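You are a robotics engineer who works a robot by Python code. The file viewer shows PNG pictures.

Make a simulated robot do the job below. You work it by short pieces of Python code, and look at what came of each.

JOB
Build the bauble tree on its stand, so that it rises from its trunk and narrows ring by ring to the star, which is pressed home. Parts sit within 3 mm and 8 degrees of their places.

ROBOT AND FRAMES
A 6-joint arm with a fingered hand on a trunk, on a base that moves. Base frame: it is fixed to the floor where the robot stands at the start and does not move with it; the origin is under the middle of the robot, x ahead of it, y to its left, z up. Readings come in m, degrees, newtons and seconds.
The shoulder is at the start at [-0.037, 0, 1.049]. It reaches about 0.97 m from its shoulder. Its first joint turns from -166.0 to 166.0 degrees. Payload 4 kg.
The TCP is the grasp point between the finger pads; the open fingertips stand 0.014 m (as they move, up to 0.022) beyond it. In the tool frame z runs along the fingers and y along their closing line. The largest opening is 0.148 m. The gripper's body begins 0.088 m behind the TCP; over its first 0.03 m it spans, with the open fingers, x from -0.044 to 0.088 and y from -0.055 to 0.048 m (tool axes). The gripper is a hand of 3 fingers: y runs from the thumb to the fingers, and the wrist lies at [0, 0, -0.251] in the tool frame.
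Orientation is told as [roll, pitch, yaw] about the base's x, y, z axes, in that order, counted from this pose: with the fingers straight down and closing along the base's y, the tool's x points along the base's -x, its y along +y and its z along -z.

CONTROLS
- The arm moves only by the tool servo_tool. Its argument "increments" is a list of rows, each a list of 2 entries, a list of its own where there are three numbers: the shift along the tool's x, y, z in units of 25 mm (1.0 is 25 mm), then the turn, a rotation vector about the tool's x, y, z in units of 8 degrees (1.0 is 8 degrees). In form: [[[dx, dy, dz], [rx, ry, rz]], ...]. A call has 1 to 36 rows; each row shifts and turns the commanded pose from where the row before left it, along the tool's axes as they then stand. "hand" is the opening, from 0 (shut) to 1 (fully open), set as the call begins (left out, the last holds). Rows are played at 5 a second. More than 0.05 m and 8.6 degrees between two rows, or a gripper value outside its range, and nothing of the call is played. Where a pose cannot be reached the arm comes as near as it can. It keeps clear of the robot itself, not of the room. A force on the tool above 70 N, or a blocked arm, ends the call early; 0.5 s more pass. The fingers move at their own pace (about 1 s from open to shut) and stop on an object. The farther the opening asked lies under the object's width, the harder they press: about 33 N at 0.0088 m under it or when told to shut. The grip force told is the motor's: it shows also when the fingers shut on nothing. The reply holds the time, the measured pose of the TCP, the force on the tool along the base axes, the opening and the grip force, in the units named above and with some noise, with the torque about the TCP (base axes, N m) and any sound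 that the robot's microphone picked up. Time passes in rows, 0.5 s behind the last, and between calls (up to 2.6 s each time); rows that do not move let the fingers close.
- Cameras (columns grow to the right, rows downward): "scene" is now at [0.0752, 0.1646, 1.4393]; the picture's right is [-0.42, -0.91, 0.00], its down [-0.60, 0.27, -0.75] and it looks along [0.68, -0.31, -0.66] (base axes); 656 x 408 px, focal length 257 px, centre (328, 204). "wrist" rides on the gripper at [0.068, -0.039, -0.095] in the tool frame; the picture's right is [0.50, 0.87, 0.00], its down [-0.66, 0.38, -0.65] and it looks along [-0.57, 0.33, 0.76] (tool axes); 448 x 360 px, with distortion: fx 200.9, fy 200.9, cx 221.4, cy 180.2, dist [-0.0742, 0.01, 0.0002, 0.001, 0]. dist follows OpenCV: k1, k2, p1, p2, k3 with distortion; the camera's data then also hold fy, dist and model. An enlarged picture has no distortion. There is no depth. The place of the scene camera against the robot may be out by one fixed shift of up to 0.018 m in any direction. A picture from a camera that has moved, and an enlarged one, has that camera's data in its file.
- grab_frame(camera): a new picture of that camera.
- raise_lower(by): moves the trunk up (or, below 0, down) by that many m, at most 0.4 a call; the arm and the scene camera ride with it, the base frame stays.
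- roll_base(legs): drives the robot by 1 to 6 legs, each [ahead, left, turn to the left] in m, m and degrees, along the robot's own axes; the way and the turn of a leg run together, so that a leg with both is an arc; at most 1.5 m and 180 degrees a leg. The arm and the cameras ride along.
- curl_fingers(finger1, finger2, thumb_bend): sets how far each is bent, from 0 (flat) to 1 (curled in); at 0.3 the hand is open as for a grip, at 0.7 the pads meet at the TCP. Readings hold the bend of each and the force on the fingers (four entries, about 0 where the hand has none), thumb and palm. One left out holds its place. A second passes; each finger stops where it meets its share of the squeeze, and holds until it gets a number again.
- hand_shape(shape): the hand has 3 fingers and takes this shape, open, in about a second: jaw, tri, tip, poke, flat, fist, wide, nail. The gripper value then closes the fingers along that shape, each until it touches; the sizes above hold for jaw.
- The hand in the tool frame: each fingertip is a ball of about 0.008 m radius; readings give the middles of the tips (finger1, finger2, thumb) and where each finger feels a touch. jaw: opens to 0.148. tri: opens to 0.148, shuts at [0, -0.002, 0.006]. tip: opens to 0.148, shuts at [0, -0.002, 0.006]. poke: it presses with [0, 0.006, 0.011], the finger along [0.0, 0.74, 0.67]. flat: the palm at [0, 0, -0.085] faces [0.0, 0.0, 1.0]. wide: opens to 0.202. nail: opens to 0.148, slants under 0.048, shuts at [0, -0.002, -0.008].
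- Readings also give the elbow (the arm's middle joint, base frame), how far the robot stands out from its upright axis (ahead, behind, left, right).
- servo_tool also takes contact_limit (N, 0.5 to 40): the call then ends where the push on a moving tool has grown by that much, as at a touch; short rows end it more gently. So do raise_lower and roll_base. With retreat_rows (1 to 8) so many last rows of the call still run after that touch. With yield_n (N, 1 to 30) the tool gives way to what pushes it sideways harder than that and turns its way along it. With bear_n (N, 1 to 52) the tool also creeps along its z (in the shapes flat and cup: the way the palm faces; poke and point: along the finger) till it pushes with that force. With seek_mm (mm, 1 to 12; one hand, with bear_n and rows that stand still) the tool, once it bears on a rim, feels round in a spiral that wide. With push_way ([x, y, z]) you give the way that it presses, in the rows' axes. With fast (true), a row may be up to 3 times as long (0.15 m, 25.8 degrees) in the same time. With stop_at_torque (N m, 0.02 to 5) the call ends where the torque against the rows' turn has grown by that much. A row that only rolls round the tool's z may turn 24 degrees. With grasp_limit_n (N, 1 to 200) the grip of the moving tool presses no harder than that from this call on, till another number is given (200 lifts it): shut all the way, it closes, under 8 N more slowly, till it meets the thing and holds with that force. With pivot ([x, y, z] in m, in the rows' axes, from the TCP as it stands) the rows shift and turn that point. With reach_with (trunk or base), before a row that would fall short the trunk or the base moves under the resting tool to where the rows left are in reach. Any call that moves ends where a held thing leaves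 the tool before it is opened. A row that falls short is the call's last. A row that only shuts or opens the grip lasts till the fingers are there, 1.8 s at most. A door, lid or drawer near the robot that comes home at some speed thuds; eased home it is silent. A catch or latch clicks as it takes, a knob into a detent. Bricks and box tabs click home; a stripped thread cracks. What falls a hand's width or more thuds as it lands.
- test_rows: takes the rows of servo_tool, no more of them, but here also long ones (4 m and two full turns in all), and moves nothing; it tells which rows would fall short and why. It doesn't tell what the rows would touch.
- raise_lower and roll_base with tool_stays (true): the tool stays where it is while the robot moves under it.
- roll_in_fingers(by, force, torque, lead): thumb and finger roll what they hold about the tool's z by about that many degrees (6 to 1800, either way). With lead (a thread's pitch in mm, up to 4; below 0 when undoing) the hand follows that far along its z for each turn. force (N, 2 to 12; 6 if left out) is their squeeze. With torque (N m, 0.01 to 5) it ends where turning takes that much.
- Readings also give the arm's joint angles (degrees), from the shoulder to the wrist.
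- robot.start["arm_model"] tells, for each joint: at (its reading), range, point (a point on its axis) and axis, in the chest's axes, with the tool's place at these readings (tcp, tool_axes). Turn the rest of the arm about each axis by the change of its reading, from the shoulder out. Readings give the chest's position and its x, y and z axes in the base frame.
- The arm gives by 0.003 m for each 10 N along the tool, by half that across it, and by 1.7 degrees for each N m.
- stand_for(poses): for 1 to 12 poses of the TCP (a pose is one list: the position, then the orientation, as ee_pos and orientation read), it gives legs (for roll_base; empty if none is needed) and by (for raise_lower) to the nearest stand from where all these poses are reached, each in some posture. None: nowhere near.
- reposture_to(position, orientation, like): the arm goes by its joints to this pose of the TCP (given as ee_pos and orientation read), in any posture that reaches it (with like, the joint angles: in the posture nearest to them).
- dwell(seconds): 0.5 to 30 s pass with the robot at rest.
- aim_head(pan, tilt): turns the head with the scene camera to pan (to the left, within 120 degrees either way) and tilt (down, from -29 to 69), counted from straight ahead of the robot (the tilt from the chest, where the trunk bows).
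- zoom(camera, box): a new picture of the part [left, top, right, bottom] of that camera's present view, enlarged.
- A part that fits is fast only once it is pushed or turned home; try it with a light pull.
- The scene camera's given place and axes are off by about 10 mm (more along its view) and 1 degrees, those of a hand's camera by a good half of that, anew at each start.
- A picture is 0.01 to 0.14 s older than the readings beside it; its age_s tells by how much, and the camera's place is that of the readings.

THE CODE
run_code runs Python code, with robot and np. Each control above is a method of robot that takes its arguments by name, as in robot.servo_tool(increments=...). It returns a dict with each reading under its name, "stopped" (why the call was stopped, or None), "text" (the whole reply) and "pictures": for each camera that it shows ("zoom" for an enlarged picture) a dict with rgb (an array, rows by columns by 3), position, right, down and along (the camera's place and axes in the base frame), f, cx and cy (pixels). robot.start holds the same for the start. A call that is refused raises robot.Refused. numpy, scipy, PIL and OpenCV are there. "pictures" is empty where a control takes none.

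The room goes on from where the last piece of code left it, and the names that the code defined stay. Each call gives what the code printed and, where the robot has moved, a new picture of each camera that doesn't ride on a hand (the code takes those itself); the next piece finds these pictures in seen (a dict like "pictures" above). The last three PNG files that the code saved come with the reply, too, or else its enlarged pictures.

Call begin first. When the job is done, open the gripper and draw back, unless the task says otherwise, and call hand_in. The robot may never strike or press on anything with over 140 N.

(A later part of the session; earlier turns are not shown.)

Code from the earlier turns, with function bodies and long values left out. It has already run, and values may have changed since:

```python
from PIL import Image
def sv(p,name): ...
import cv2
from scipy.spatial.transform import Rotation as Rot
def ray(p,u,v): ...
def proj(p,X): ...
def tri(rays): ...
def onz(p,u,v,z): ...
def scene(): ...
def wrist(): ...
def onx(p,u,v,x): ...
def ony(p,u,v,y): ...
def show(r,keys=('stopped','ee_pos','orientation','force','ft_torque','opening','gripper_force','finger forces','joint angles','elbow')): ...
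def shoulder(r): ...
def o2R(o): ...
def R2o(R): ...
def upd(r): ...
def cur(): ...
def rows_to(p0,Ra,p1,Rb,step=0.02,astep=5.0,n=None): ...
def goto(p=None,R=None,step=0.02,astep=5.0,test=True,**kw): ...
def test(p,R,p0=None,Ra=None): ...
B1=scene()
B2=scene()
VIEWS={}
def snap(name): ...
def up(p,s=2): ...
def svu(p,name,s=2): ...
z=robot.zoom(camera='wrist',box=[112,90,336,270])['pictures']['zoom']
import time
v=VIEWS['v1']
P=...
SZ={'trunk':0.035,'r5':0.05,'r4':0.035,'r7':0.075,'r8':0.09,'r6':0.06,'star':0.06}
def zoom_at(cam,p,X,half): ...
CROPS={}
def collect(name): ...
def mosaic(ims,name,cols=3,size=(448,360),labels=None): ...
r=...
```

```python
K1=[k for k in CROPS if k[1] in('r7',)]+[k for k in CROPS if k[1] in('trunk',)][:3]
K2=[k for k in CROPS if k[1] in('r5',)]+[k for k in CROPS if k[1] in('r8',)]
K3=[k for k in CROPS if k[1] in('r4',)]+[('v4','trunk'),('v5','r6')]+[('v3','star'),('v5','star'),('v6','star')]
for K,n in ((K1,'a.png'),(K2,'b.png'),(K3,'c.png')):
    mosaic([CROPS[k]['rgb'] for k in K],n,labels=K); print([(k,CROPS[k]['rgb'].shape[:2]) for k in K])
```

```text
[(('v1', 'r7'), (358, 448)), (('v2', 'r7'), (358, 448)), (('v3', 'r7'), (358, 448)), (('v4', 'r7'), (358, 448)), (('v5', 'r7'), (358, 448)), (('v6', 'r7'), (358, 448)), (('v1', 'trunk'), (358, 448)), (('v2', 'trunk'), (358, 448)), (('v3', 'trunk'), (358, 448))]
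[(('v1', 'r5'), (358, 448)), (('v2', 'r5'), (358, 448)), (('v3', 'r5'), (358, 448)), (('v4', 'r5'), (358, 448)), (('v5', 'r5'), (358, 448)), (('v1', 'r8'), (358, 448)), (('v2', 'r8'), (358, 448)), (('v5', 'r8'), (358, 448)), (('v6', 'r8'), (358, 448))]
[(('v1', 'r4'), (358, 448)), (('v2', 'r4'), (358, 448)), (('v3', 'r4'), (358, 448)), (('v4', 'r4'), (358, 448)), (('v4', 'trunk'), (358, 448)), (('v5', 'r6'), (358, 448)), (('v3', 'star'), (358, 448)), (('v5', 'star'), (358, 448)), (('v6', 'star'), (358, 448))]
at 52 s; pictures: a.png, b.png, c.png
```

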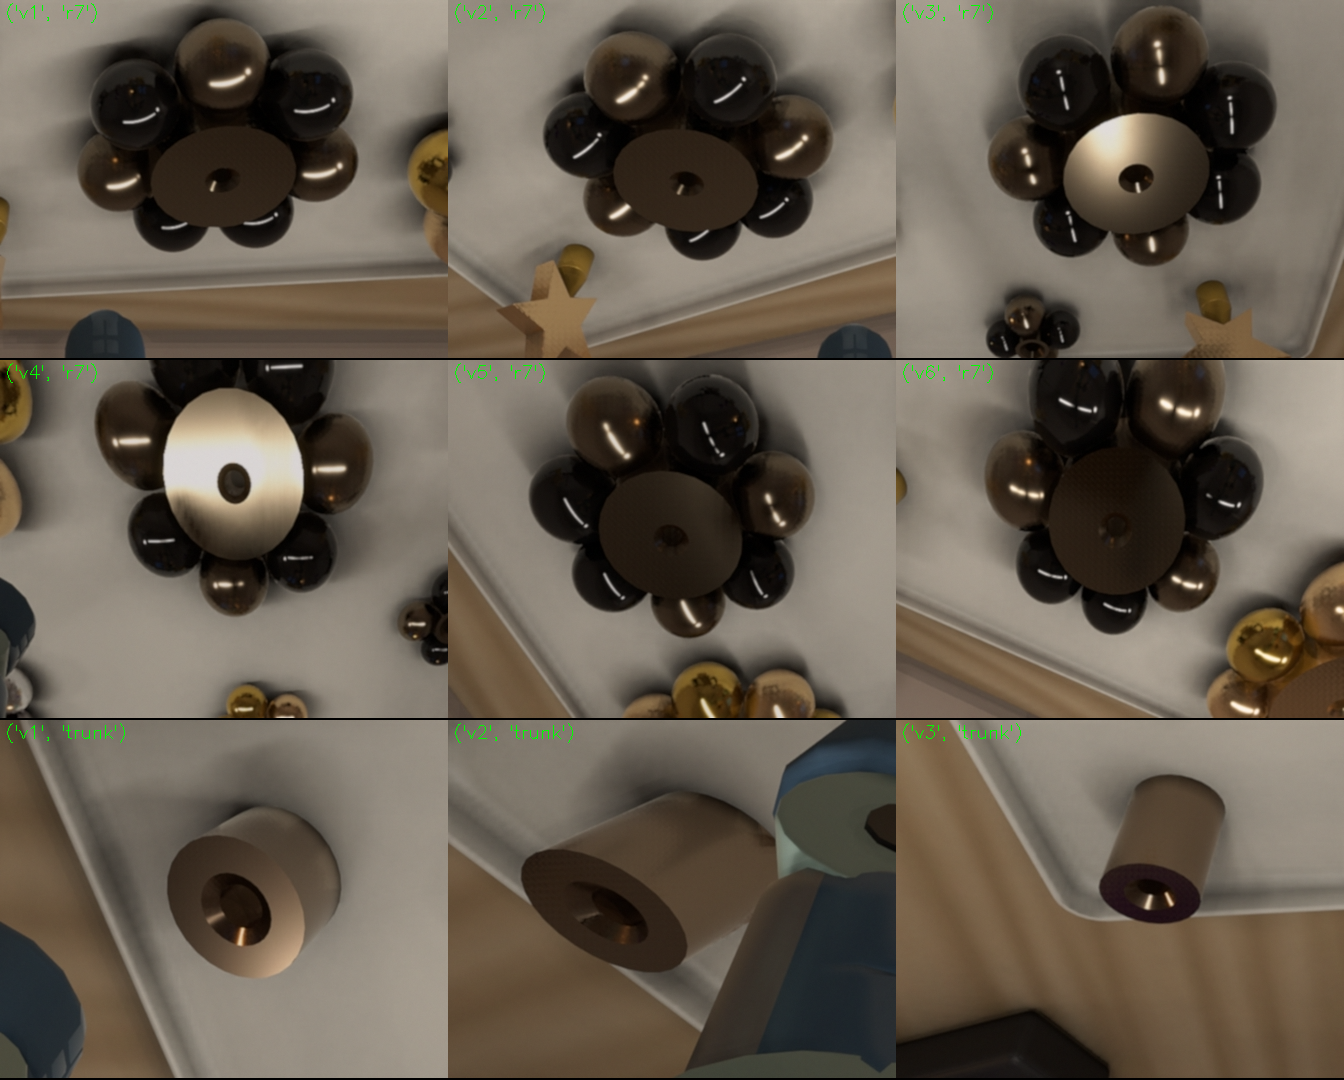

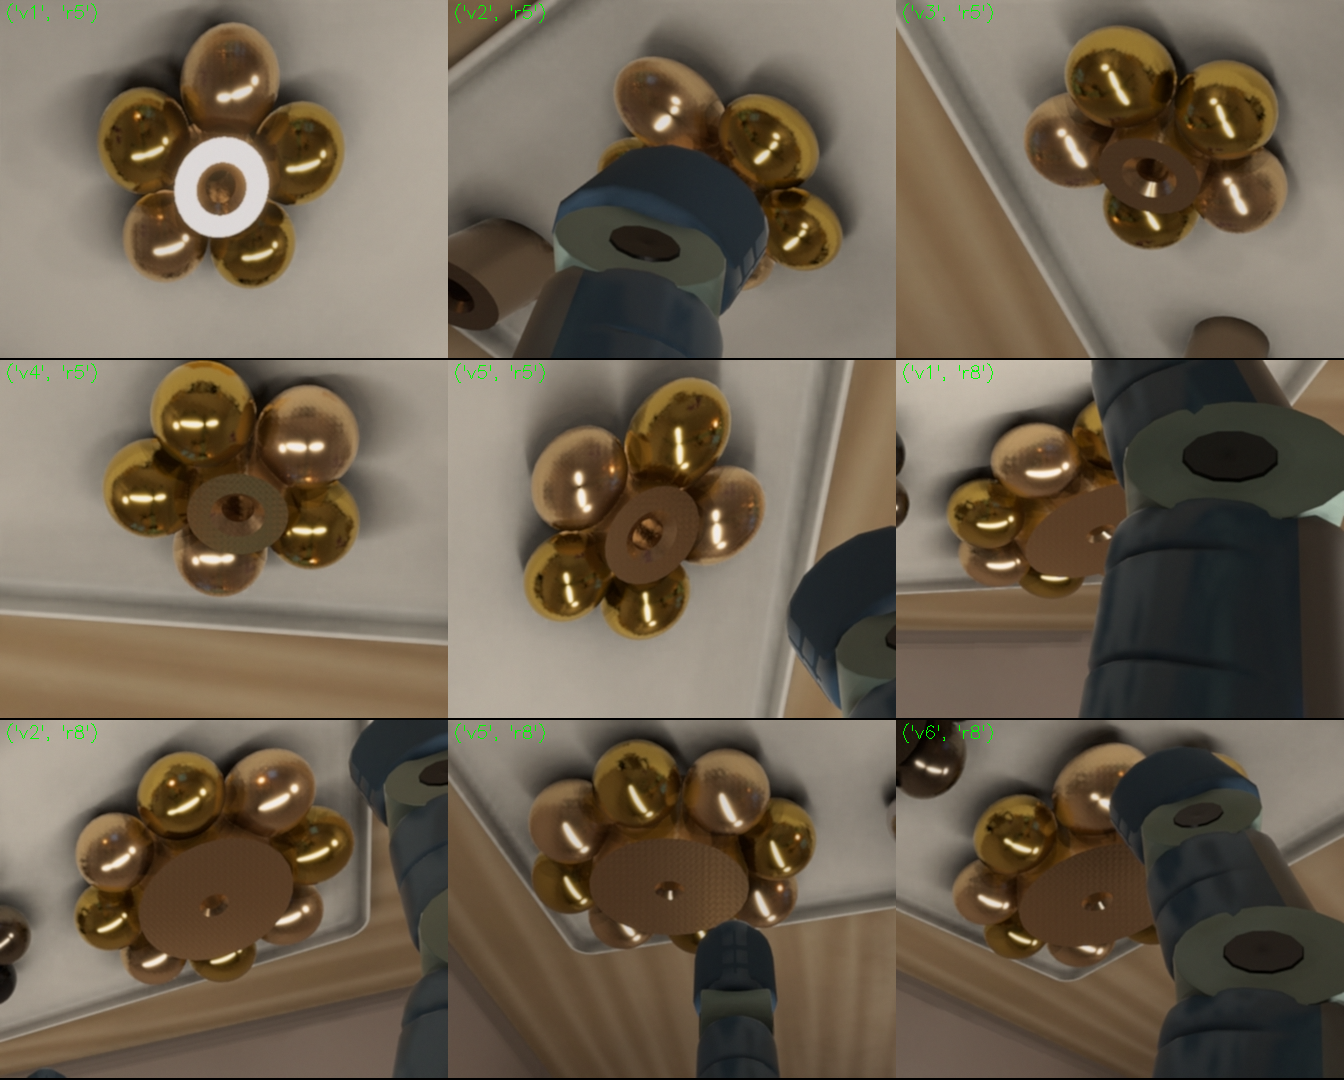

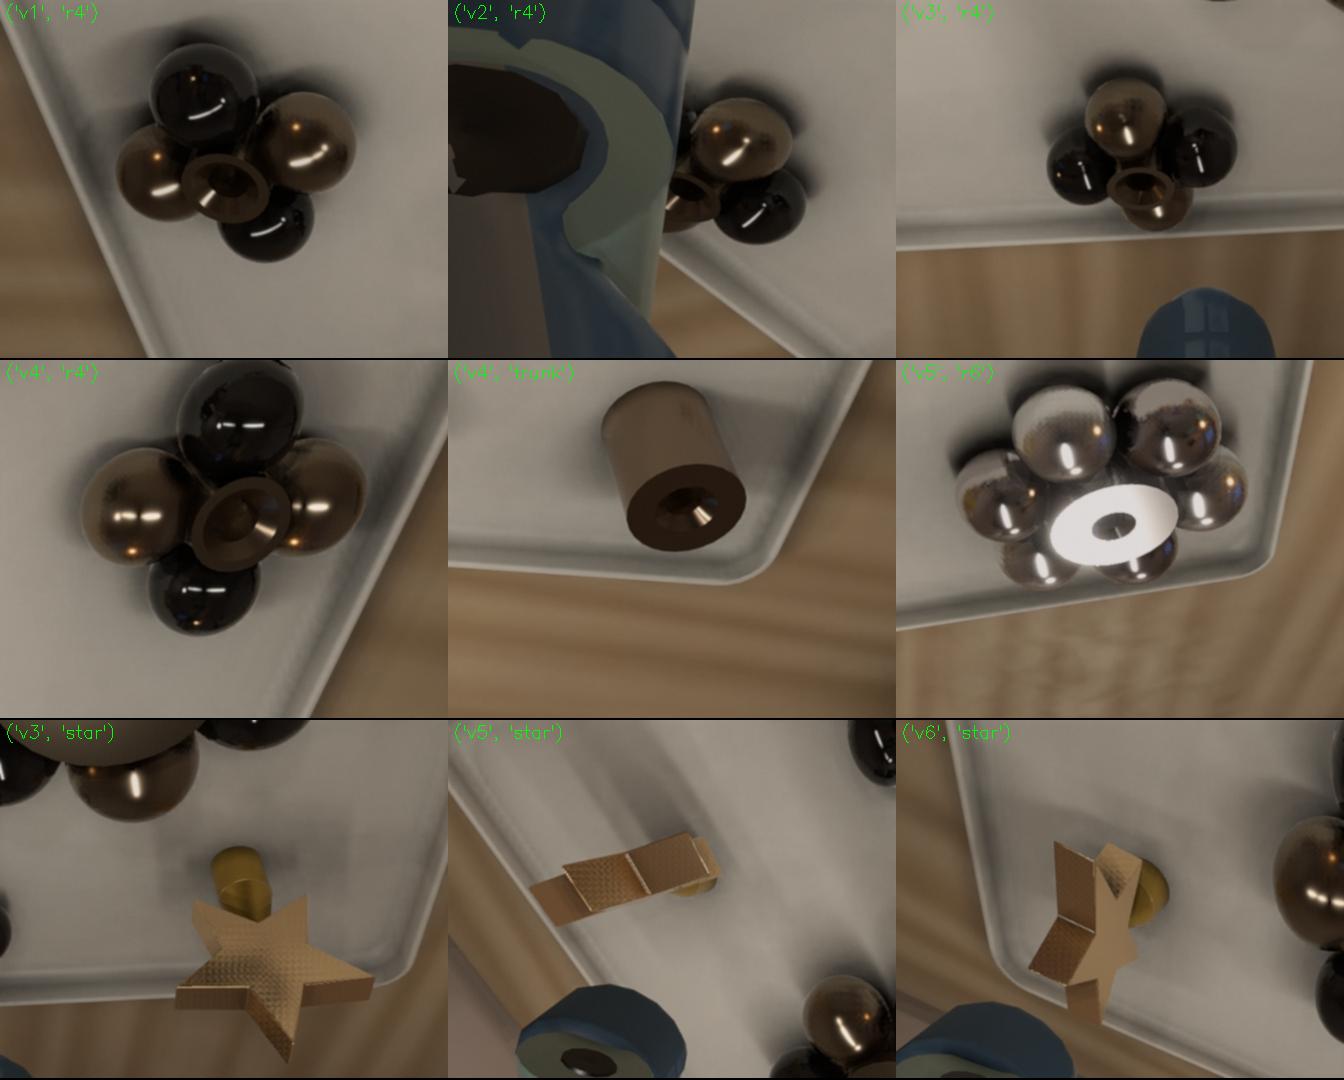

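```python
from scipy.optimize import least_squares
OBS={('v1','r7'):(222.5,180),('v2','r7'):(238.5,183),('v3','r7'):(240,178.5),('v4','r7'):(234,123),('v5','r7'):(222,178.5),('v6','r7'):(218.5,170),
('v1','trunk'):(236.5,189),('v2','trunk'):(158,192),('v3','trunk'):(253.5,174),('v1','r5'):(221.5,188),('v3','r5'):(253,176),('v4','r5'):(237.5,154),('v5','r5'):(204,176),
('v2','r8'):(214.5,185),('v5','r8'):(220.5,170),('v6','r8'):(202,181),('v1','r4'):(226,188.5),('v3','r4'):(245,186),('v4','r4'):(240.5,164),('v4','trunk'):(238,148)}
def corr(p,c):
    A=np.stack([p['right'],p['down'],p['along']],1)
    q=dict(p); q['position']=np.array(p['position'])+A@c[:3]
    B=A@Rot.from_rotvec(c[3:6]).as_matrix()
    q['right'],q['down'],q['along']=B.T
    return q
names=['r7','trunk','r5','r8','r4']
def res(x):
    c=x[:6]; out=[]
    for (vn,k),uv in OBS.items():
        X=x[6+3*names.index(k):9+3*names.index(k)]
        p=corr(CROPS[(vn,k)],c)
        d=(X-p['position'])@p['along']
        out+=list((proj(p,X)[0]-uv)*d/p['f']*1000)
    return np.array(out+list(c[:3]/0.006*0.3)+list(c[3:]/0.01*0.3))
x0=np.concatenate([np.zeros(6)]+[P[k] for k in names])
s=least_squares(res,x0,x_scale=0.001)
CW=s.x[:6]; print('mount',CW[:3]*1000,np.degrees(CW[3:]))
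for i,k in enumerate(names): P[k]=s.x[6+3*i:9+3*i].copy(); print(k,P[k])
rr=res(s.x)[:-6].reshape(-1,2)
for k,e in zip(OBS,rr): print(k,e.round(2))
print('rms',rr.std()); print('sd',np.sqrt(np.diag(np.linalg.inv(s.jac.T@s.jac)))*0.4*1000)
```

```text
mount [-2.1959  1.4531  3.7169] [ 0.3748 -0.0305  0.6199]
r7 [ 0.7534 -0.1296  0.8663]
trunk [ 0.5952 -0.2695  0.8615]
r5 [ 0.602  -0.1623  0.8565]
r8 [0.7643 0.041  0.871 ]
r4 [ 0.7046 -0.2636  0.8512]
('v1', 'r7') [0.19 0.11]
('v2', 'r7') [-0.03  0.16]
('v3', 'r7') [-0.54 -0.56]
('v4', 'r7') [0.23 0.1 ]
('v5', 'r7') [-0.54  0.44]
('v6', 'r7') [-0.38 -0.33]
('v1', 'trunk') [0.4  0.54]
('v2', 'trunk') [-0.4  -0.31]
('v3', 'trunk') [ 0.17 -0.88]
('v1', 'r5') [0.18 0.28]
('v3', 'r5') [-0.08 -0.56]
('v4', 'r5') [0.26 0.8 ]
('v5', 'r5') [-0.43 -0.3 ]
('v2', 'r8') [ 0.14 -0.05]
('v5', 'r8') [0.29 0.6 ]
('v6', 'r8') [-0.56 -0.51]
('v1', 'r4') [0.31 0.08]
('v3', 'r4') [-0.35 -0.19]
('v4', 'r4') [ 0.48 -0.01]
('v4', 'trunk') [0.67 0.59]
rms 0.4107228248156744
sd [0.5353 1.1808 0.9271 2.1574 1.9109 1.5209 0.2336 0.1907 1.6067 0.3552
 0.436  1.6658 0.294  0.2457 1.6967 0.4067 0.4716 1.6357 0.3157 0.4076
 1.6842]
at 52 s; pictures: none, as the robot has not moved
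```

```python
from scipy.ndimage import map_coordinates, gaussian_filter
def C(p): return corr(p,CW)
# extra views for r6 and r8
P['r6'][2]=0.861
for name,p,o in [('v7',[0.66,-0.05,0.98],[0,0,-30]),('v8',[0.62,0.05,0.98],[0,0,-30]),('v9',[0.70,0.03,0.98],[0,0,-200]),('v10',[0.72,0.03,0.98],[0,0,-30])]:
    r=goto(p,o,astep=8); robot.dwell(seconds=0.5)
    if name!='v7': collect(name)
K=[k for k in CROPS if k[1] in('r6','r8') and k[0] in('v8','v9','v10')]
mosaic([CROPS[k]['rgb'] for k in K],'a.png',labels=K)
for k,pts in [(('v1','r7'),[(151,180),(296,172),(222,126),(222,227)]),(('v1','trunk'),[(168,165),(304,215)]),(('v1','r5'),[(174,188),(269,186)]),(('v5','r8'),[(143,168),(300,168)]),(('v4','r4'),[(191,172),(290,156)])]:
    print(k,[round(float(np.linalg.norm((onz(C(CROPS[k]),*u,P[k[1]][2])-P[k[1]])[:2])),4) for u in pts])
print('chamfer',[np.linalg.norm((onz(C(CROPS[('v1','r5')]),*u,P['r5'][2])-P['r5'])[:2]) for u in [(197,188),(246,188)]])
```

```text
('v1', 'r7') [0.0311, 0.031, 0.0313, 0.0308]
('v1', 'trunk') [0.0151, 0.0146]
('v1', 'r5') [0.0146, 0.0142]
('v5', 'r8') [0.0397, 0.0405]
('v4', 'r4') [0.0105, 0.0094]
chamfer [np.float64(0.007651702981936303), np.float64(0.007241708749093279)]
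at 67 s; pictures: scene, a.png
```

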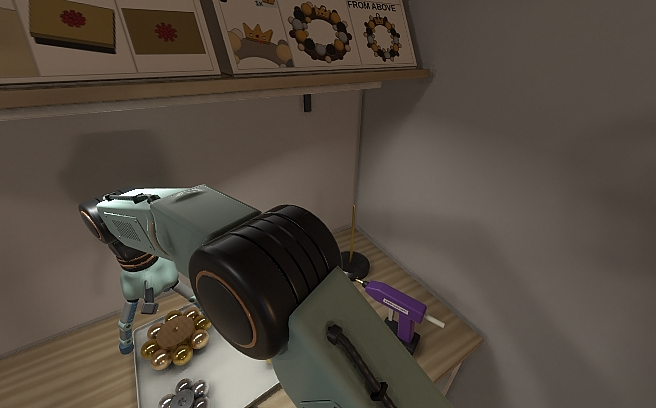

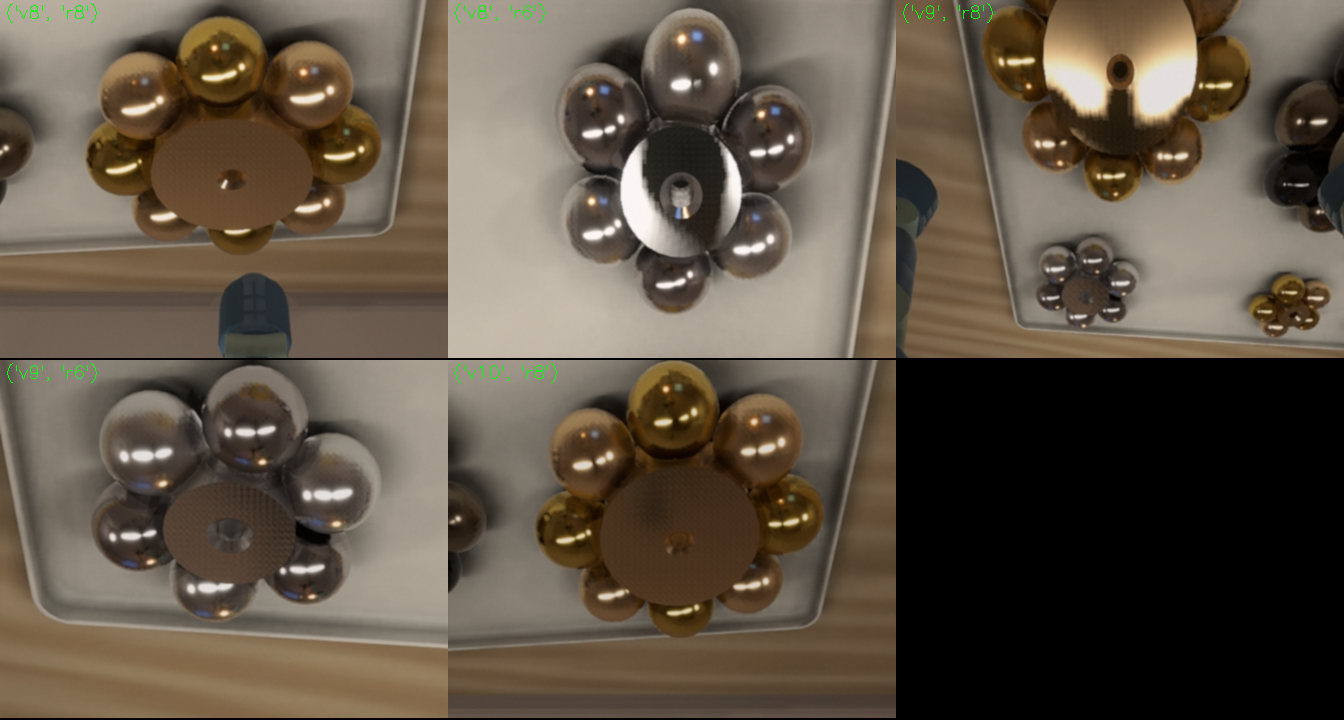

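```python
OBS.update({('v8','r8'):(233,181),('v8','r6'):(233,196),('v9','r8'):(224,72),('v9','r6'):(229.5,175),('v10','r8'):(231,183),('v5','r6'):(218,166)})
names=['r7','trunk','r5','r8','r4','r6']
s=least_squares(res,np.concatenate([CW]+[P[k] for k in names]),x_scale=0.001)
CW=s.x[:6]; print('mount',CW[:3]*1000,np.degrees(CW[3:]), res(s.x)[:-6].std())
for i,k in enumerate(names): P[k]=s.x[6+3*i:9+3*i].copy(); print(k,P[k])
def sph_sil(cam,c,r,n=48):
    d=c-cam['position'];L=np.linalg.norm(d);d=d/L
    a=np.cross(d,[0.3,0.5,0.81]);a/=np.linalg.norm(a);b=np.cross(d,a)
    t=np.linspace(0,2*np.pi,n,endpoint=False)
    return c-d*r*r/L+r*np.sqrt(1-(r/L)**2)*(np.outer(np.cos(t),a)+np.outer(np.sin(t),b))
def circ(c,r,n=60,ax=(0,0,1)):
    ax=np.array(ax,float);ax/=np.linalg.norm(ax)
    a=np.cross([0,1,0],ax);a/=np.linalg.norm(a);b=np.cross(ax,a)
    t=np.linspace(0,2*np.pi,n,endpoint=False)
    return np.array(c)+r*(np.outer(np.cos(t),a)+np.outer(np.sin(t),b))
def balls(k,m):
    n=int(k[1]); t=m[3]+np.arange(n)*2*np.pi/n
    return np.stack([P[k][0]+m[1]*np.cos(t),P[k][1]+m[1]*np.sin(t),np.full(n,m[2])],1)
def draw(im,uv,col=(0,255,0)):
    for u in uv:
        if np.all(np.abs(u)<5000): cv2.circle(im,(int(round(u[0]*16)),int(round(u[1]*16))),10,col,-1,cv2.LINE_AA,4)
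    return im
M={};HUB={'r8':0.040,'r7':0.031,'r6':0.022,'r5':0.0145,'r4':0.010}
for k,vn,uv,rs in [('r8','v8',(222,62),0.0215),('r7','v1',(222,65),0.019),('r6','v8',(245,66),0.017),('r5','v1',(230,77),0.0145),('r4','v1',(204,97),0.012)]:
    zc=P[k][2]-rs
    X=onz(C(CROPS[(vn,k)]),*uv,zc)-P[k]
    M[k]=np.array([rs,np.hypot(*X[:2]),zc,np.arctan2(X[1],X[0])])
def edge_pts(cam,img,X,Xin,rng):
    uv=proj(cam,X);n=uv-proj(cam,Xin);n/=np.linalg.norm(n,axis=1)[:,None]
    ts=np.arange(-rng,rng+0.01,0.25)
    S=uv[:,None,:]+ts[None,:,None]*n[:,None,:]
    v=np.stack([map_coordinates(img[...,c],[S[...,1],S[...,0]],order=1,mode='nearest') for c in range(3)],-1)
    g=np.linalg.norm(np.gradient(v,axis=1),axis=2)*np.exp(-0.5*(ts/rng)**2)
    j=g.argmax(1); ok=(uv[:,0]>rng)&(uv[:,1]>rng)&(uv[:,0]<img.shape[1]-rng)&(uv[:,1]<img.shape[0]-rng)&(g.max(1)>0.8)
    return S[np.arange(len(j)),j],ok
def rays_of(cam,uv):
    d=cam['along']+np.outer((uv[:,0]-cam['cx'])/cam['f'],cam['right'])+np.outer((uv[:,1]-cam['cy'])/cam['f'],cam['down'])
    return d/np.linalg.norm(d,axis=1)[:,None]
ims=[]
for k in ['r8','r7','r6','r5','r4']:
    vs=[vn for (vn,kk) in OBS if kk==k and (vn,k)!=('v6','r8')]
    for rng in (10,6,3,2):
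        data=[]
        for vn in vs:
            cam=C(CROPS[(vn,k)]); d=np.array(OBS[(vn,k)])-proj(cam,P[k])[0]; cam['cx']+=d[0];cam['cy']+=d[1]
            img=gaussian_filter(cam['rgb'].astype(float),(0.8,0.8,0)); B=balls(k,M[k])
            for i,b in enumerate(B):
                X=sph_sil(cam,b,M[k][0]); D=X-cam['position'];D/=np.linalg.norm(D,axis=1)[:,None]
                vis=np.ones(len(X),bool)
                for j,b2 in enumerate(B):
                    if j!=i: vis&=np.linalg.norm(np.cross(b2-cam['position'],D),axis=1)>M[k][0]*1.1
                for z in np.linspace(P[k][2]-2*M[k][0],P[k][2],5):
                    Q=cam['position']+D*((z-cam['position'][2])/D[:,2])[:,None]; vis&=np.linalg.norm(Q[:,:2]-P[k][:2],axis=1)>HUB[k]+0.002
                e,ok=edge_pts(cam,img,X,b[None],rng); ok&=vis
                if ok.any(): data.append((cam['position'],rays_of(cam,e[ok]),i))
        f=lambda m:np.concatenate([(np.linalg.norm(np.cross(balls(k,m)[i]-o,D),axis=1)-m[0])*1000 for o,D,i in data])
        s=least_squares(f,M[k],loss='cauchy',f_scale=0.3,x_scale=[0.001,0.001,0.001,0.02]); M[k]=s.x
    print(k,'rs,Rc,zc',M[k][:3],'phase',np.degrees(M[k][3])%(360/int(k[1])),'bottom',M[k][2]-M[k][0],'top',M[k][2]+M[k][0],'hubtop',P[k][2],'med',np.median(abs(s.fun)))
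    cam=C(CROPS[(vs[-1],k)]); im=cam['rgb'].astype(np.uint8).copy()
    for b in balls(k,M[k]): draw(im,proj(cam,sph_sil(cam,b,M[k][0])))
    draw(im,proj(cam,circ(P[k],HUB[k])),(255,0,0)); ims.append(im)
cam=C(CROPS[('v3','trunk')]); im=cam['rgb'].astype(np.uint8).copy()
draw(im,proj(cam,circ(P['trunk'],0.015)));draw(im,proj(cam,circ(P['trunk']-[0,0,0.035],0.015)),(255,0,0)); ims.append(im)
mosaic(ims,'a.png')
```

```text
mount [-3.0051 -0.5916  4.6787] [0.3018 0.1083 0.7633] 0.4525102234926154
r7 [ 0.7537 -0.1298  0.8635]
trunk [ 0.5946 -0.27    0.8585]
r5 [ 0.6015 -0.1623  0.8534]
r8 [0.765  0.0422 0.8682]
r4 [ 0.7045 -0.2641  0.8483]
r6 [0.5967 0.0479 0.8592]
r8 rs,Rc,zc [0.0213 0.0572 0.8458] phase 3.6754968480582306 bottom 0.8245300987562142 top 0.8671016852729835 hubtop 0.8682137535047957 med 0.16395423676051485
r7 rs,Rc,zc [0.0192 0.0462 0.8434] phase 28.984296826791024 bottom 0.8242632408451466 top 0.8626247849972853 hubtop 0.8635187037623276 med 0.1248619690845526
r6 rs,Rc,zc [0.0169 0.0349 0.8414] phase 53.663249655987414 bottom 0.8245554329776541 top 0.8583371322958224 hubtop 0.8592395755991432 med 0.15229533932645603
r5 rs,Rc,zc [0.0145 0.0255 0.8383] phase 30.688156150684136 bottom 0.8238021988108358 top 0.8527142435295284 hubtop 0.8534079627846864 med 0.08162331763949919
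r4 rs,Rc,zc [0.0118 0.0177 0.8365] phase 12.629620392546599 bottom 0.824620317595101 top 0.8483001943778785 hubtop 0.8482968868947043 med 0.10771328590014617
at 67 s; pictures: a.png
```

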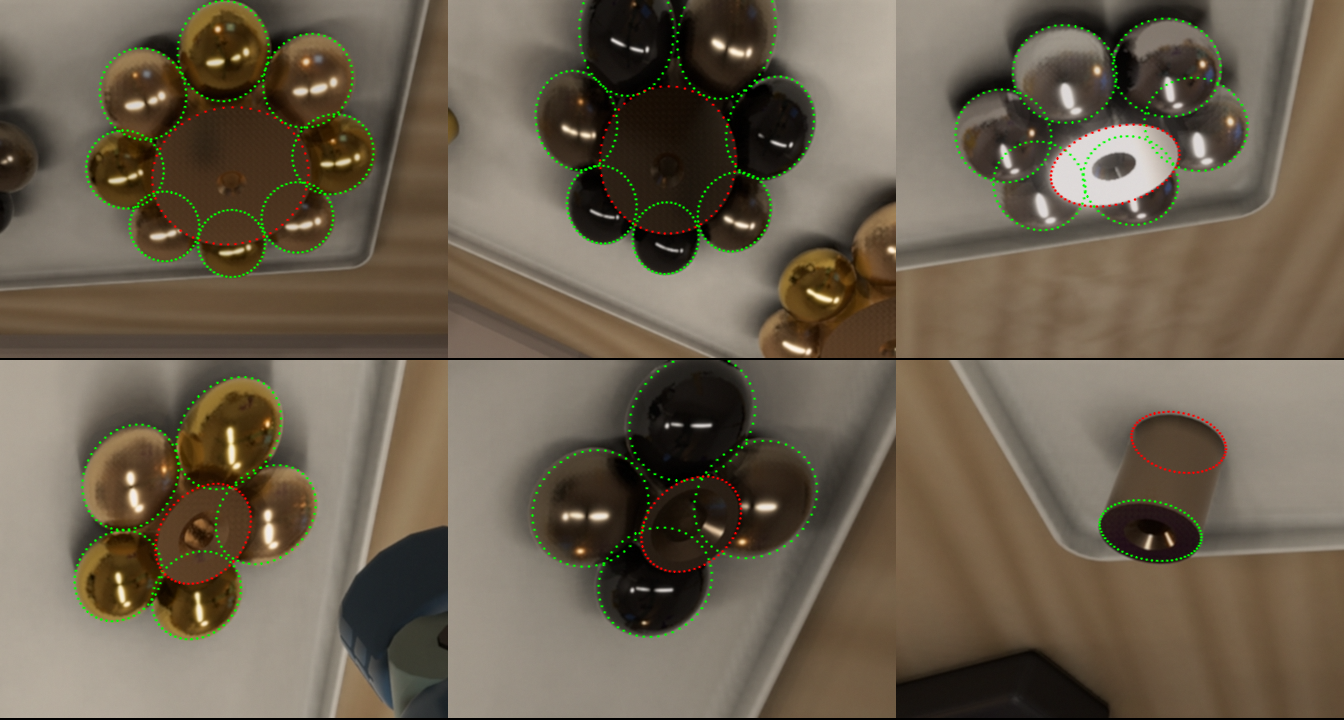

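```python
RODT=np.array([0.755,-0.475,1.06]); RODB=np.array([0.755,-0.475,0.845])
goto([0.68,-0.1,1.0],[0,0,-60],astep=8)
for name,p,o in [('s1',[0.66,-0.27,1.02],[-25,-15,-70]),('s2',[0.76,-0.27,1.0],[0,0,-100])]:
    Rm=Rot.from_euler('x',-28,degrees=True).as_matrix()@o2R([0,0,-105]) if name=='s2' else Rot.from_rotvec(np.radians(28)*np.array([-0.85,-0.53,0])).as_matrix()@o2R([0,0,-75])
    print(R2o(Rm),Rm[:,2],test(p,Rm))
    r=goto(p,Rm); show(r,('stopped','ee_pos','orientation','elbow','joint angles')); robot.dwell(seconds=0.5); snap(name)
mosaic([up(VIEWS[k]) for k in ('s1','s2')],'a.png',cols=2,size=(896,720))
```

```text
[  8.8262 -26.7303 -77.101 ] [ 0.2488 -0.399  -0.8826] every row is in reach
fingertips at the last pose, as now bent (base frame): [[0.688, -0.199, 0.987], [0.718, -0.323, 1.051], [0.587, -0.297, 1.002]]
{'stopped': None, 'ee_pos': [0.6619, -0.2713, 1.0173], 'orientation': [8.7, -26.9, -76.6], 'elbow': [0.2874, -0.2124, 1.3899], 'joint angles': [-6.7, 6.9, 0.0, 105.0, -35.2, 50.5, 12.1]}
[   7.8356  -26.9668 -106.8815] [ 0.     -0.4695 -0.8829] every row is in reach
fingertips at the last pose, as now bent (base frame): [[0.819, -0.221, 0.969], [0.782, -0.342, 1.033], [0.681, -0.254, 0.986]]
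{'stopped': None, 'ee_pos': [0.7597, -0.2698, 1.0011], 'orientation': [7.9, -26.9, -106.7], 'elbow': [0.4235, -0.1897, 1.2955], 'joint angles': [-6.5, 32.5, 0.0, 65.3, -29.7, 77.3, 29.4]}
at 74 s; pictures: scene, a.png
```

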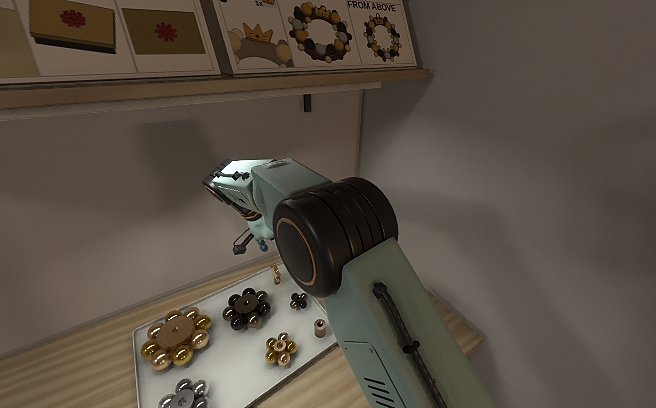

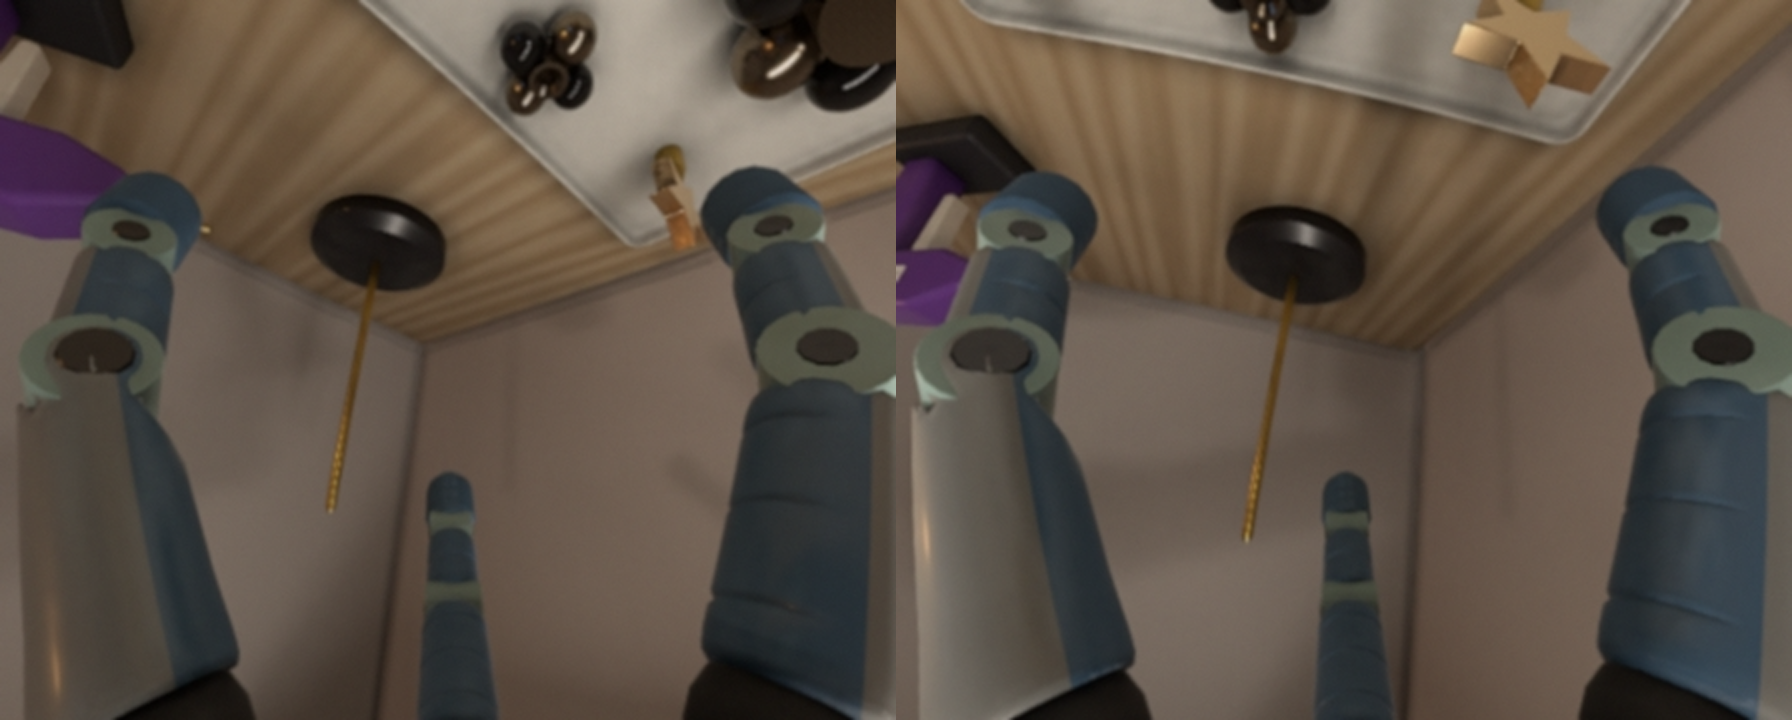

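```python
a,b=C(VIEWS['s1']),C(VIEWS['s2'])
def h(u,v): return (u/2-0.25,v/2-0.25)
RODT,e=tri([ray(a,*h(330,514)),ray(b,*h(1246-896,542))]); print(RODT,e)
RODB,e=tri([ray(a,*h(376,262)),ray(b,*h(1294-896,277))]); print(RODB,e)
print('corner',tri([ray(a,*h(422,345)),ray(b,*h(1419-896,353))]))
print('gun base corner',tri([ray(a,*h(122,68)),ray(b,*h(1034-896,172))]))
P['rodt']=RODT;P['rodb']=RODB;SZ['rodt']=0.03;SZ['rodb']=0.07
def look(name,keys):
    robot.dwell(seconds=0.5); p=snap(name)
    for k in keys:
        z=zoom_at('wrist',C(p),P[k],SZ[k])
        if z is not None: CROPS[(name,k)]=z
look('s2',['rodt','rodb'])
def tiltR(az,tilt,yaw):
    # fingers lean toward azimuth az by tilt degrees
    ax=np.array([np.sin(np.radians(az)),-np.cos(np.radians(az)),0])
    return Rot.from_rotvec(np.radians(tilt)*ax).as_matrix()@o2R([0,0,yaw])
Rm=tiltR(-55,62,-85); print(Rm[:,2],test([0.68,-0.27,1.08],Rm))
Rm2=tiltR(-25,70,-55); print(Rm2[:,2],test([0.62,-0.33,1.12],Rm2))
mosaic([CROPS[('s2',k)]['rgb'] for k in ('rodt','rodb')],'a.png',cols=2)
```

```text
[ 0.7455 -0.4769  1.0676] [6.846243744947417e-05, 6.846243744930178e-05]
[ 0.7458 -0.4796  0.8427] [0.0012572346471297268, 0.00125723464712965]
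corner (array([ 0.9358, -0.6363,  0.8165]), [0.0012077468966894323, 0.0012077468966894937])
gun base corner (array([ 0.5254, -0.4458,  0.8257]), [0.00499989487647203, 0.004999894876471864])
[ 0.5064 -0.7233 -0.4695] every row is in reach
fingertips at the last pose, as now bent (base frame): [[0.731, -0.217, 1.041], [0.706, -0.305, 1.15], [0.615, -0.299, 1.042]]
[ 0.8517 -0.3971 -0.342 ] every row is in reach
fingertips at the last pose, as now bent (base frame): [[0.644, -0.261, 1.08], [0.652, -0.344, 1.196], [0.583, -0.39, 1.08]]
at 74 s; pictures: scene, a.png
```

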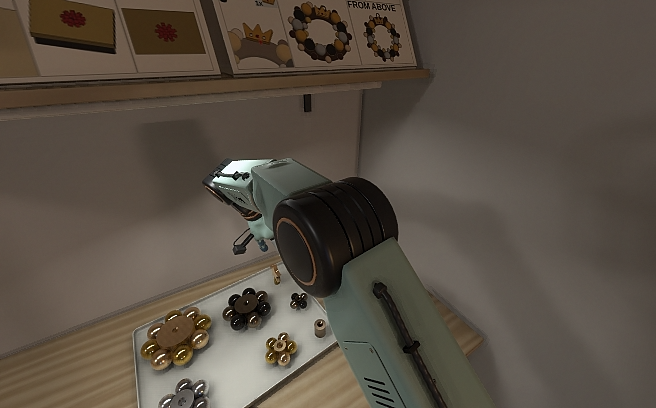

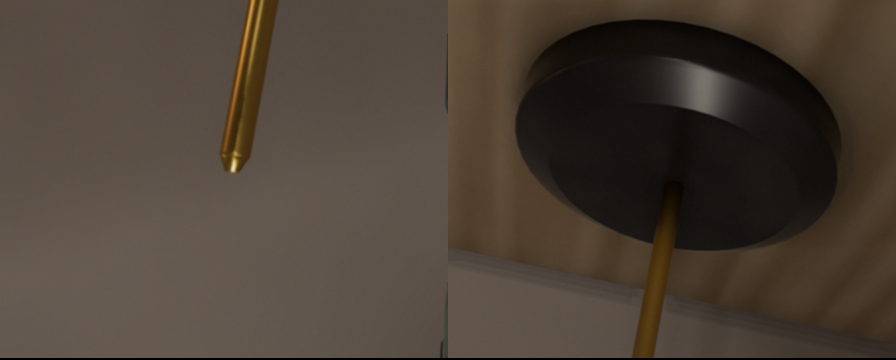

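```python
r=goto([0.68,-0.27,1.08],Rm); show(r,('stopped','ee_pos','orientation','elbow','joint angles')); look('s3',['rodt','rodb'])
r=goto([0.58,-0.38,1.14],Rm2); show(r,('stopped','ee_pos','orientation','elbow','joint angles')); look('s4',['rodt','rodb'])
mosaic([up(VIEWS[k]) for k in ('s3','s4')],'a.png',cols=2,size=(896,720))
```

```text
{'stopped': None, 'ee_pos': [0.681, -0.2696, 1.0787], 'orientation': [42.9, -49.8, -105.8], 'elbow': [0.2818, -0.1899, 1.3923], 'joint angles': [-18.9, 6.9, 0.0, 113.4, -79.2, 62.7, 62.9]}
{'stopped': None, 'ee_pos': [0.58, -0.3801, 1.1404], 'orientation': [54.2, -54.4, -84.7], 'elbow': [0.0929, -0.1827, 1.4163], 'joint angles': [18.0, -24.7, 0.0, 144.1, -162.2, 19.8, 108.9]}
at 80 s; pictures: scene, a.png
```

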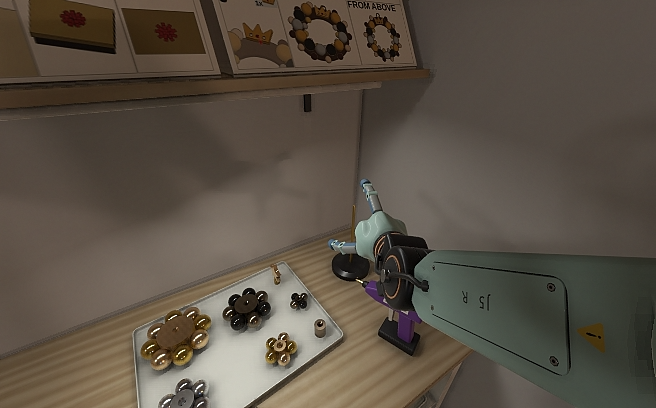

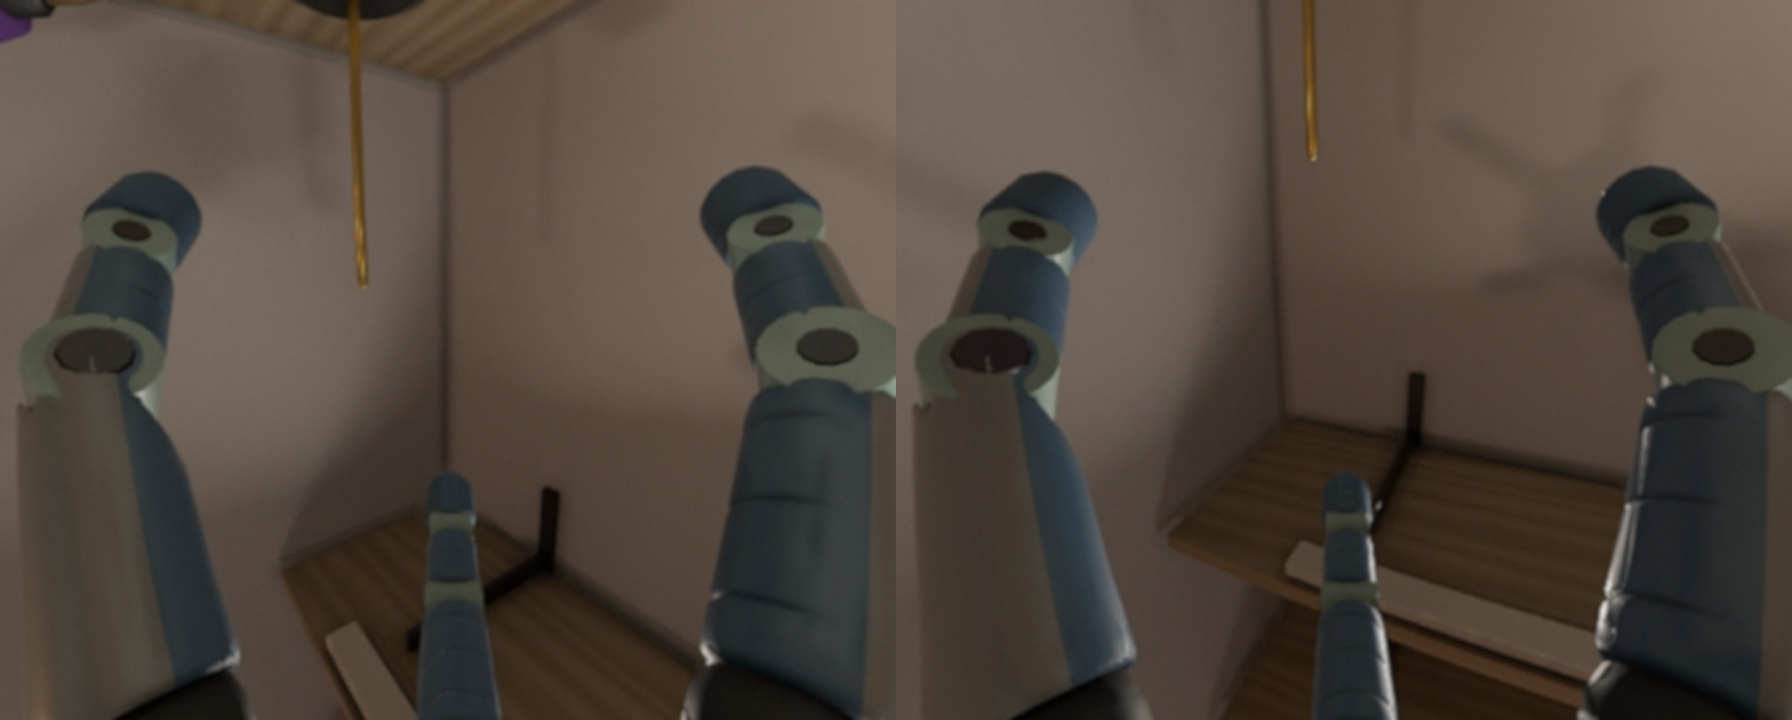

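```python
a,b=C(VIEWS['s3']),C(VIEWS['s4'])
for n,u,v in [('shelf corner under',(288,570),(1172-896,539)),('strip back corner',(355,622),(1304-896,542)),('strip front corner',(328,635),(1286-896,567)),('bracket low',(550,489),(1417-896,374)),('bracket inner',(543,562),(1412-896,437)),('rod tip',(363,290),(1313-896,162))]:
    print(n,tri([ray(a,*h(*u)),ray(b,*h(*v))]))
print(onz(b,*h(1590-896,672),1.385),onz(b,*h(1590-896,630),1.385),onz(a,*h(412,650),1.385),onz(a,*h(412,640),1.385))
mosaic([CROPS[(v,'rodt')]['rgb'] for v in ('s2','s3','s4')],'a.png')
```

```text
shelf corner under (array([ 0.6905, -0.634 ,  1.4151]), [0.0019916482932049503, 0.001991648293204873])
strip back corner (array([ 0.7212, -0.4905,  1.3886]), [6.614133765929822e-05, 6.614133765942772e-05])
strip front corner (array([ 0.694 , -0.4942,  1.3935]), [0.0009027204174196713, 0.0009027204174194452])
bracket low (array([ 0.9503, -0.4485,  1.3001]), [9.742127832888139e-05, 9.742127832871168e-05])
bracket inner (array([ 0.9441, -0.4475,  1.3928]), [0.002718920390835343, 0.0027189203908354114])
rod tip (array([ 0.7465, -0.4804,  1.0684]), [0.00012803334107069979, 0.00012803334107104445])
[ 0.6905 -0.2569  1.385 ] [ 0.7237 -0.2544  1.385 ] [ 0.7497 -0.4286  1.385 ] [ 0.7552 -0.4377  1.385 ]
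at 80 s; pictures: a.png
```

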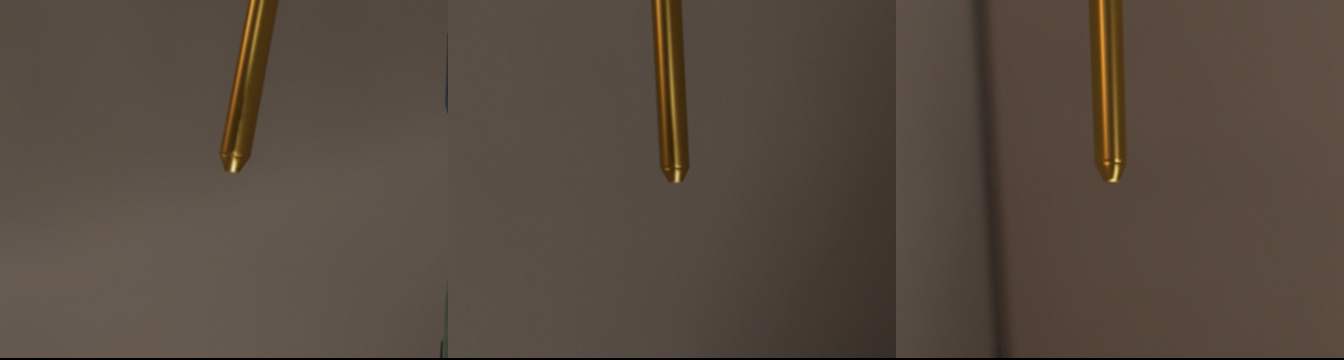

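```python
r=goto([0.68,-0.27,1.08],Rm); show(r,('stopped','ee_pos','joint angles'))
r=goto([0.56,-0.12,1.10],[0,0,-30]); show(r,('stopped','ee_pos','orientation','joint angles'))
robot.aim_head(pan=-12,tilt=38)
KIN=[];ims=[]
for b in [0.0,0.1,0.2,0.3,0.35,0.4,0.45,0.5,0.55,0.6,0.65,0.7,0.8,0.9,1.0]:
    bb=min(b,0.6)
    r=upd(robot.curl_fingers(finger1=b if b<=0.6 else 0.3,finger2=b if b<=0.6 else 0.3,thumb_bend=b)); r=upd(robot.dwell(seconds=0.5))
    KIN.append((b,r['bend'],r['fingertips'])); print(b,r['bend'],r['fingertips'],r['opening'])
    if b in (0.0,0.3,0.45,0.6,0.8,1.0):
        p=scene(); ims.append(zoom_at('scene',p,np.array([0.56,-0.12,1.15]),0.13)['rgb'])
mosaic(ims,'a.png',cols=2,size=(656,408))
r=upd(robot.curl_fingers(finger1=0.3,finger2=0.3,thumb_bend=0.3))
```

```text
{'stopped': None, 'ee_pos': [0.6793, -0.2696, 1.0813], 'joint angles': [-19.0, 6.7, 0.0, 113.6, -79.6, 62.8, 62.7]}
{'stopped': None, 'ee_pos': [0.5613, -0.1204, 1.1], 'orientation': [-0.2, -0.3, -30.0], 'joint angles': [-15.8, -2.3, 0.0, 98.4, -3.2, 73.7, -43.5]}
0.0 [0.0, 0.0, 0.0] [[0.0984, 0.0563, -0.0139], [-0.0984, 0.0573, -0.0135], [0.0002, -0.111, -0.014]] 0.1792
0.1 [0.09, 0.09, 0.06] [[0.0906, 0.0521, -0.0063], [-0.0912, 0.0526, -0.006], [0.0001, -0.1041, -0.008]] 0.166
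0.2 [0.2, 0.2, 0.11] [[0.0807, 0.0468, 0.0006], [-0.0815, 0.0464, 0.0005], [0.0, -0.0935, 0.0005]] 0.147
0.3 [0.3, 0.29, 0.3] [[0.0709, 0.0402, 0.0061], [-0.0719, 0.0413, 0.0061], [-0.0006, -0.0819, 0.0073]] 0.1271
0.35 [0.35, 0.35, 0.34] [[0.0633, 0.0359, 0.0059], [-0.0631, 0.036, 0.0056], [-0.0002, -0.0734, 0.0059]] 0.111
0.4 [0.4, 0.4, 0.38] [[0.0561, 0.0313, 0.0058], [-0.0552, 0.032, 0.0062], [0.0003, -0.064, 0.0061]] 0.0956
0.45 [0.45, 0.45, 0.44] [[0.0472, 0.0274, 0.0054], [-0.0478, 0.0276, 0.0056], [0.0, -0.055, 0.0056]] 0.0798
0.5 [0.5, 0.5, 0.5] [[0.0401, 0.0227, 0.0069], [-0.0388, 0.0227, 0.0057], [0.0001, -0.0455, 0.0059]] 0.0635
0.55 [0.55, 0.55, 0.55] [[0.0315, 0.0186, 0.0055], [-0.0309, 0.0184, 0.0065], [0.0, -0.0364, 0.0069]] 0.047
0.6 [0.6, 0.6, 0.6] [[0.0226, 0.0126, 0.0064], [-0.0236, 0.0129, 0.0061], [-0.0006, -0.0258, 0.0056]] 0.0307
0.65 [0.3, 0.3, 0.65] [[0.0705, 0.0423, 0.0062], [-0.071, 0.0409, 0.0065], [0.0001, -0.017, 0.0061]] 0.0763
0.7 [0.3, 0.3, 0.7] [[0.0705, 0.0423, 0.0062], [-0.071, 0.0409, 0.0065], [0.0003, -0.0074, 0.0065]] 0.0714
0.8 [0.3, 0.3, 0.8] [[0.0705, 0.0423, 0.0062], [-0.071, 0.0409, 0.0065], [0.0005, 0.0084, -0.0057]] 0.0635
0.9 [0.3, 0.3, 0.95] [[0.0705, 0.0423, 0.0062], [-0.071, 0.0409, 0.0065], [0.0001, 0.021, -0.0253]] 0.0645
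1.0 [0.3, 0.3, 1.0] [[0.0705, 0.0423, 0.0062], [-0.071, 0.0409, 0.0065], [0.0006, 0.0276, -0.042]] 0.0713
at 110 s; pictures: scene, a.png
```

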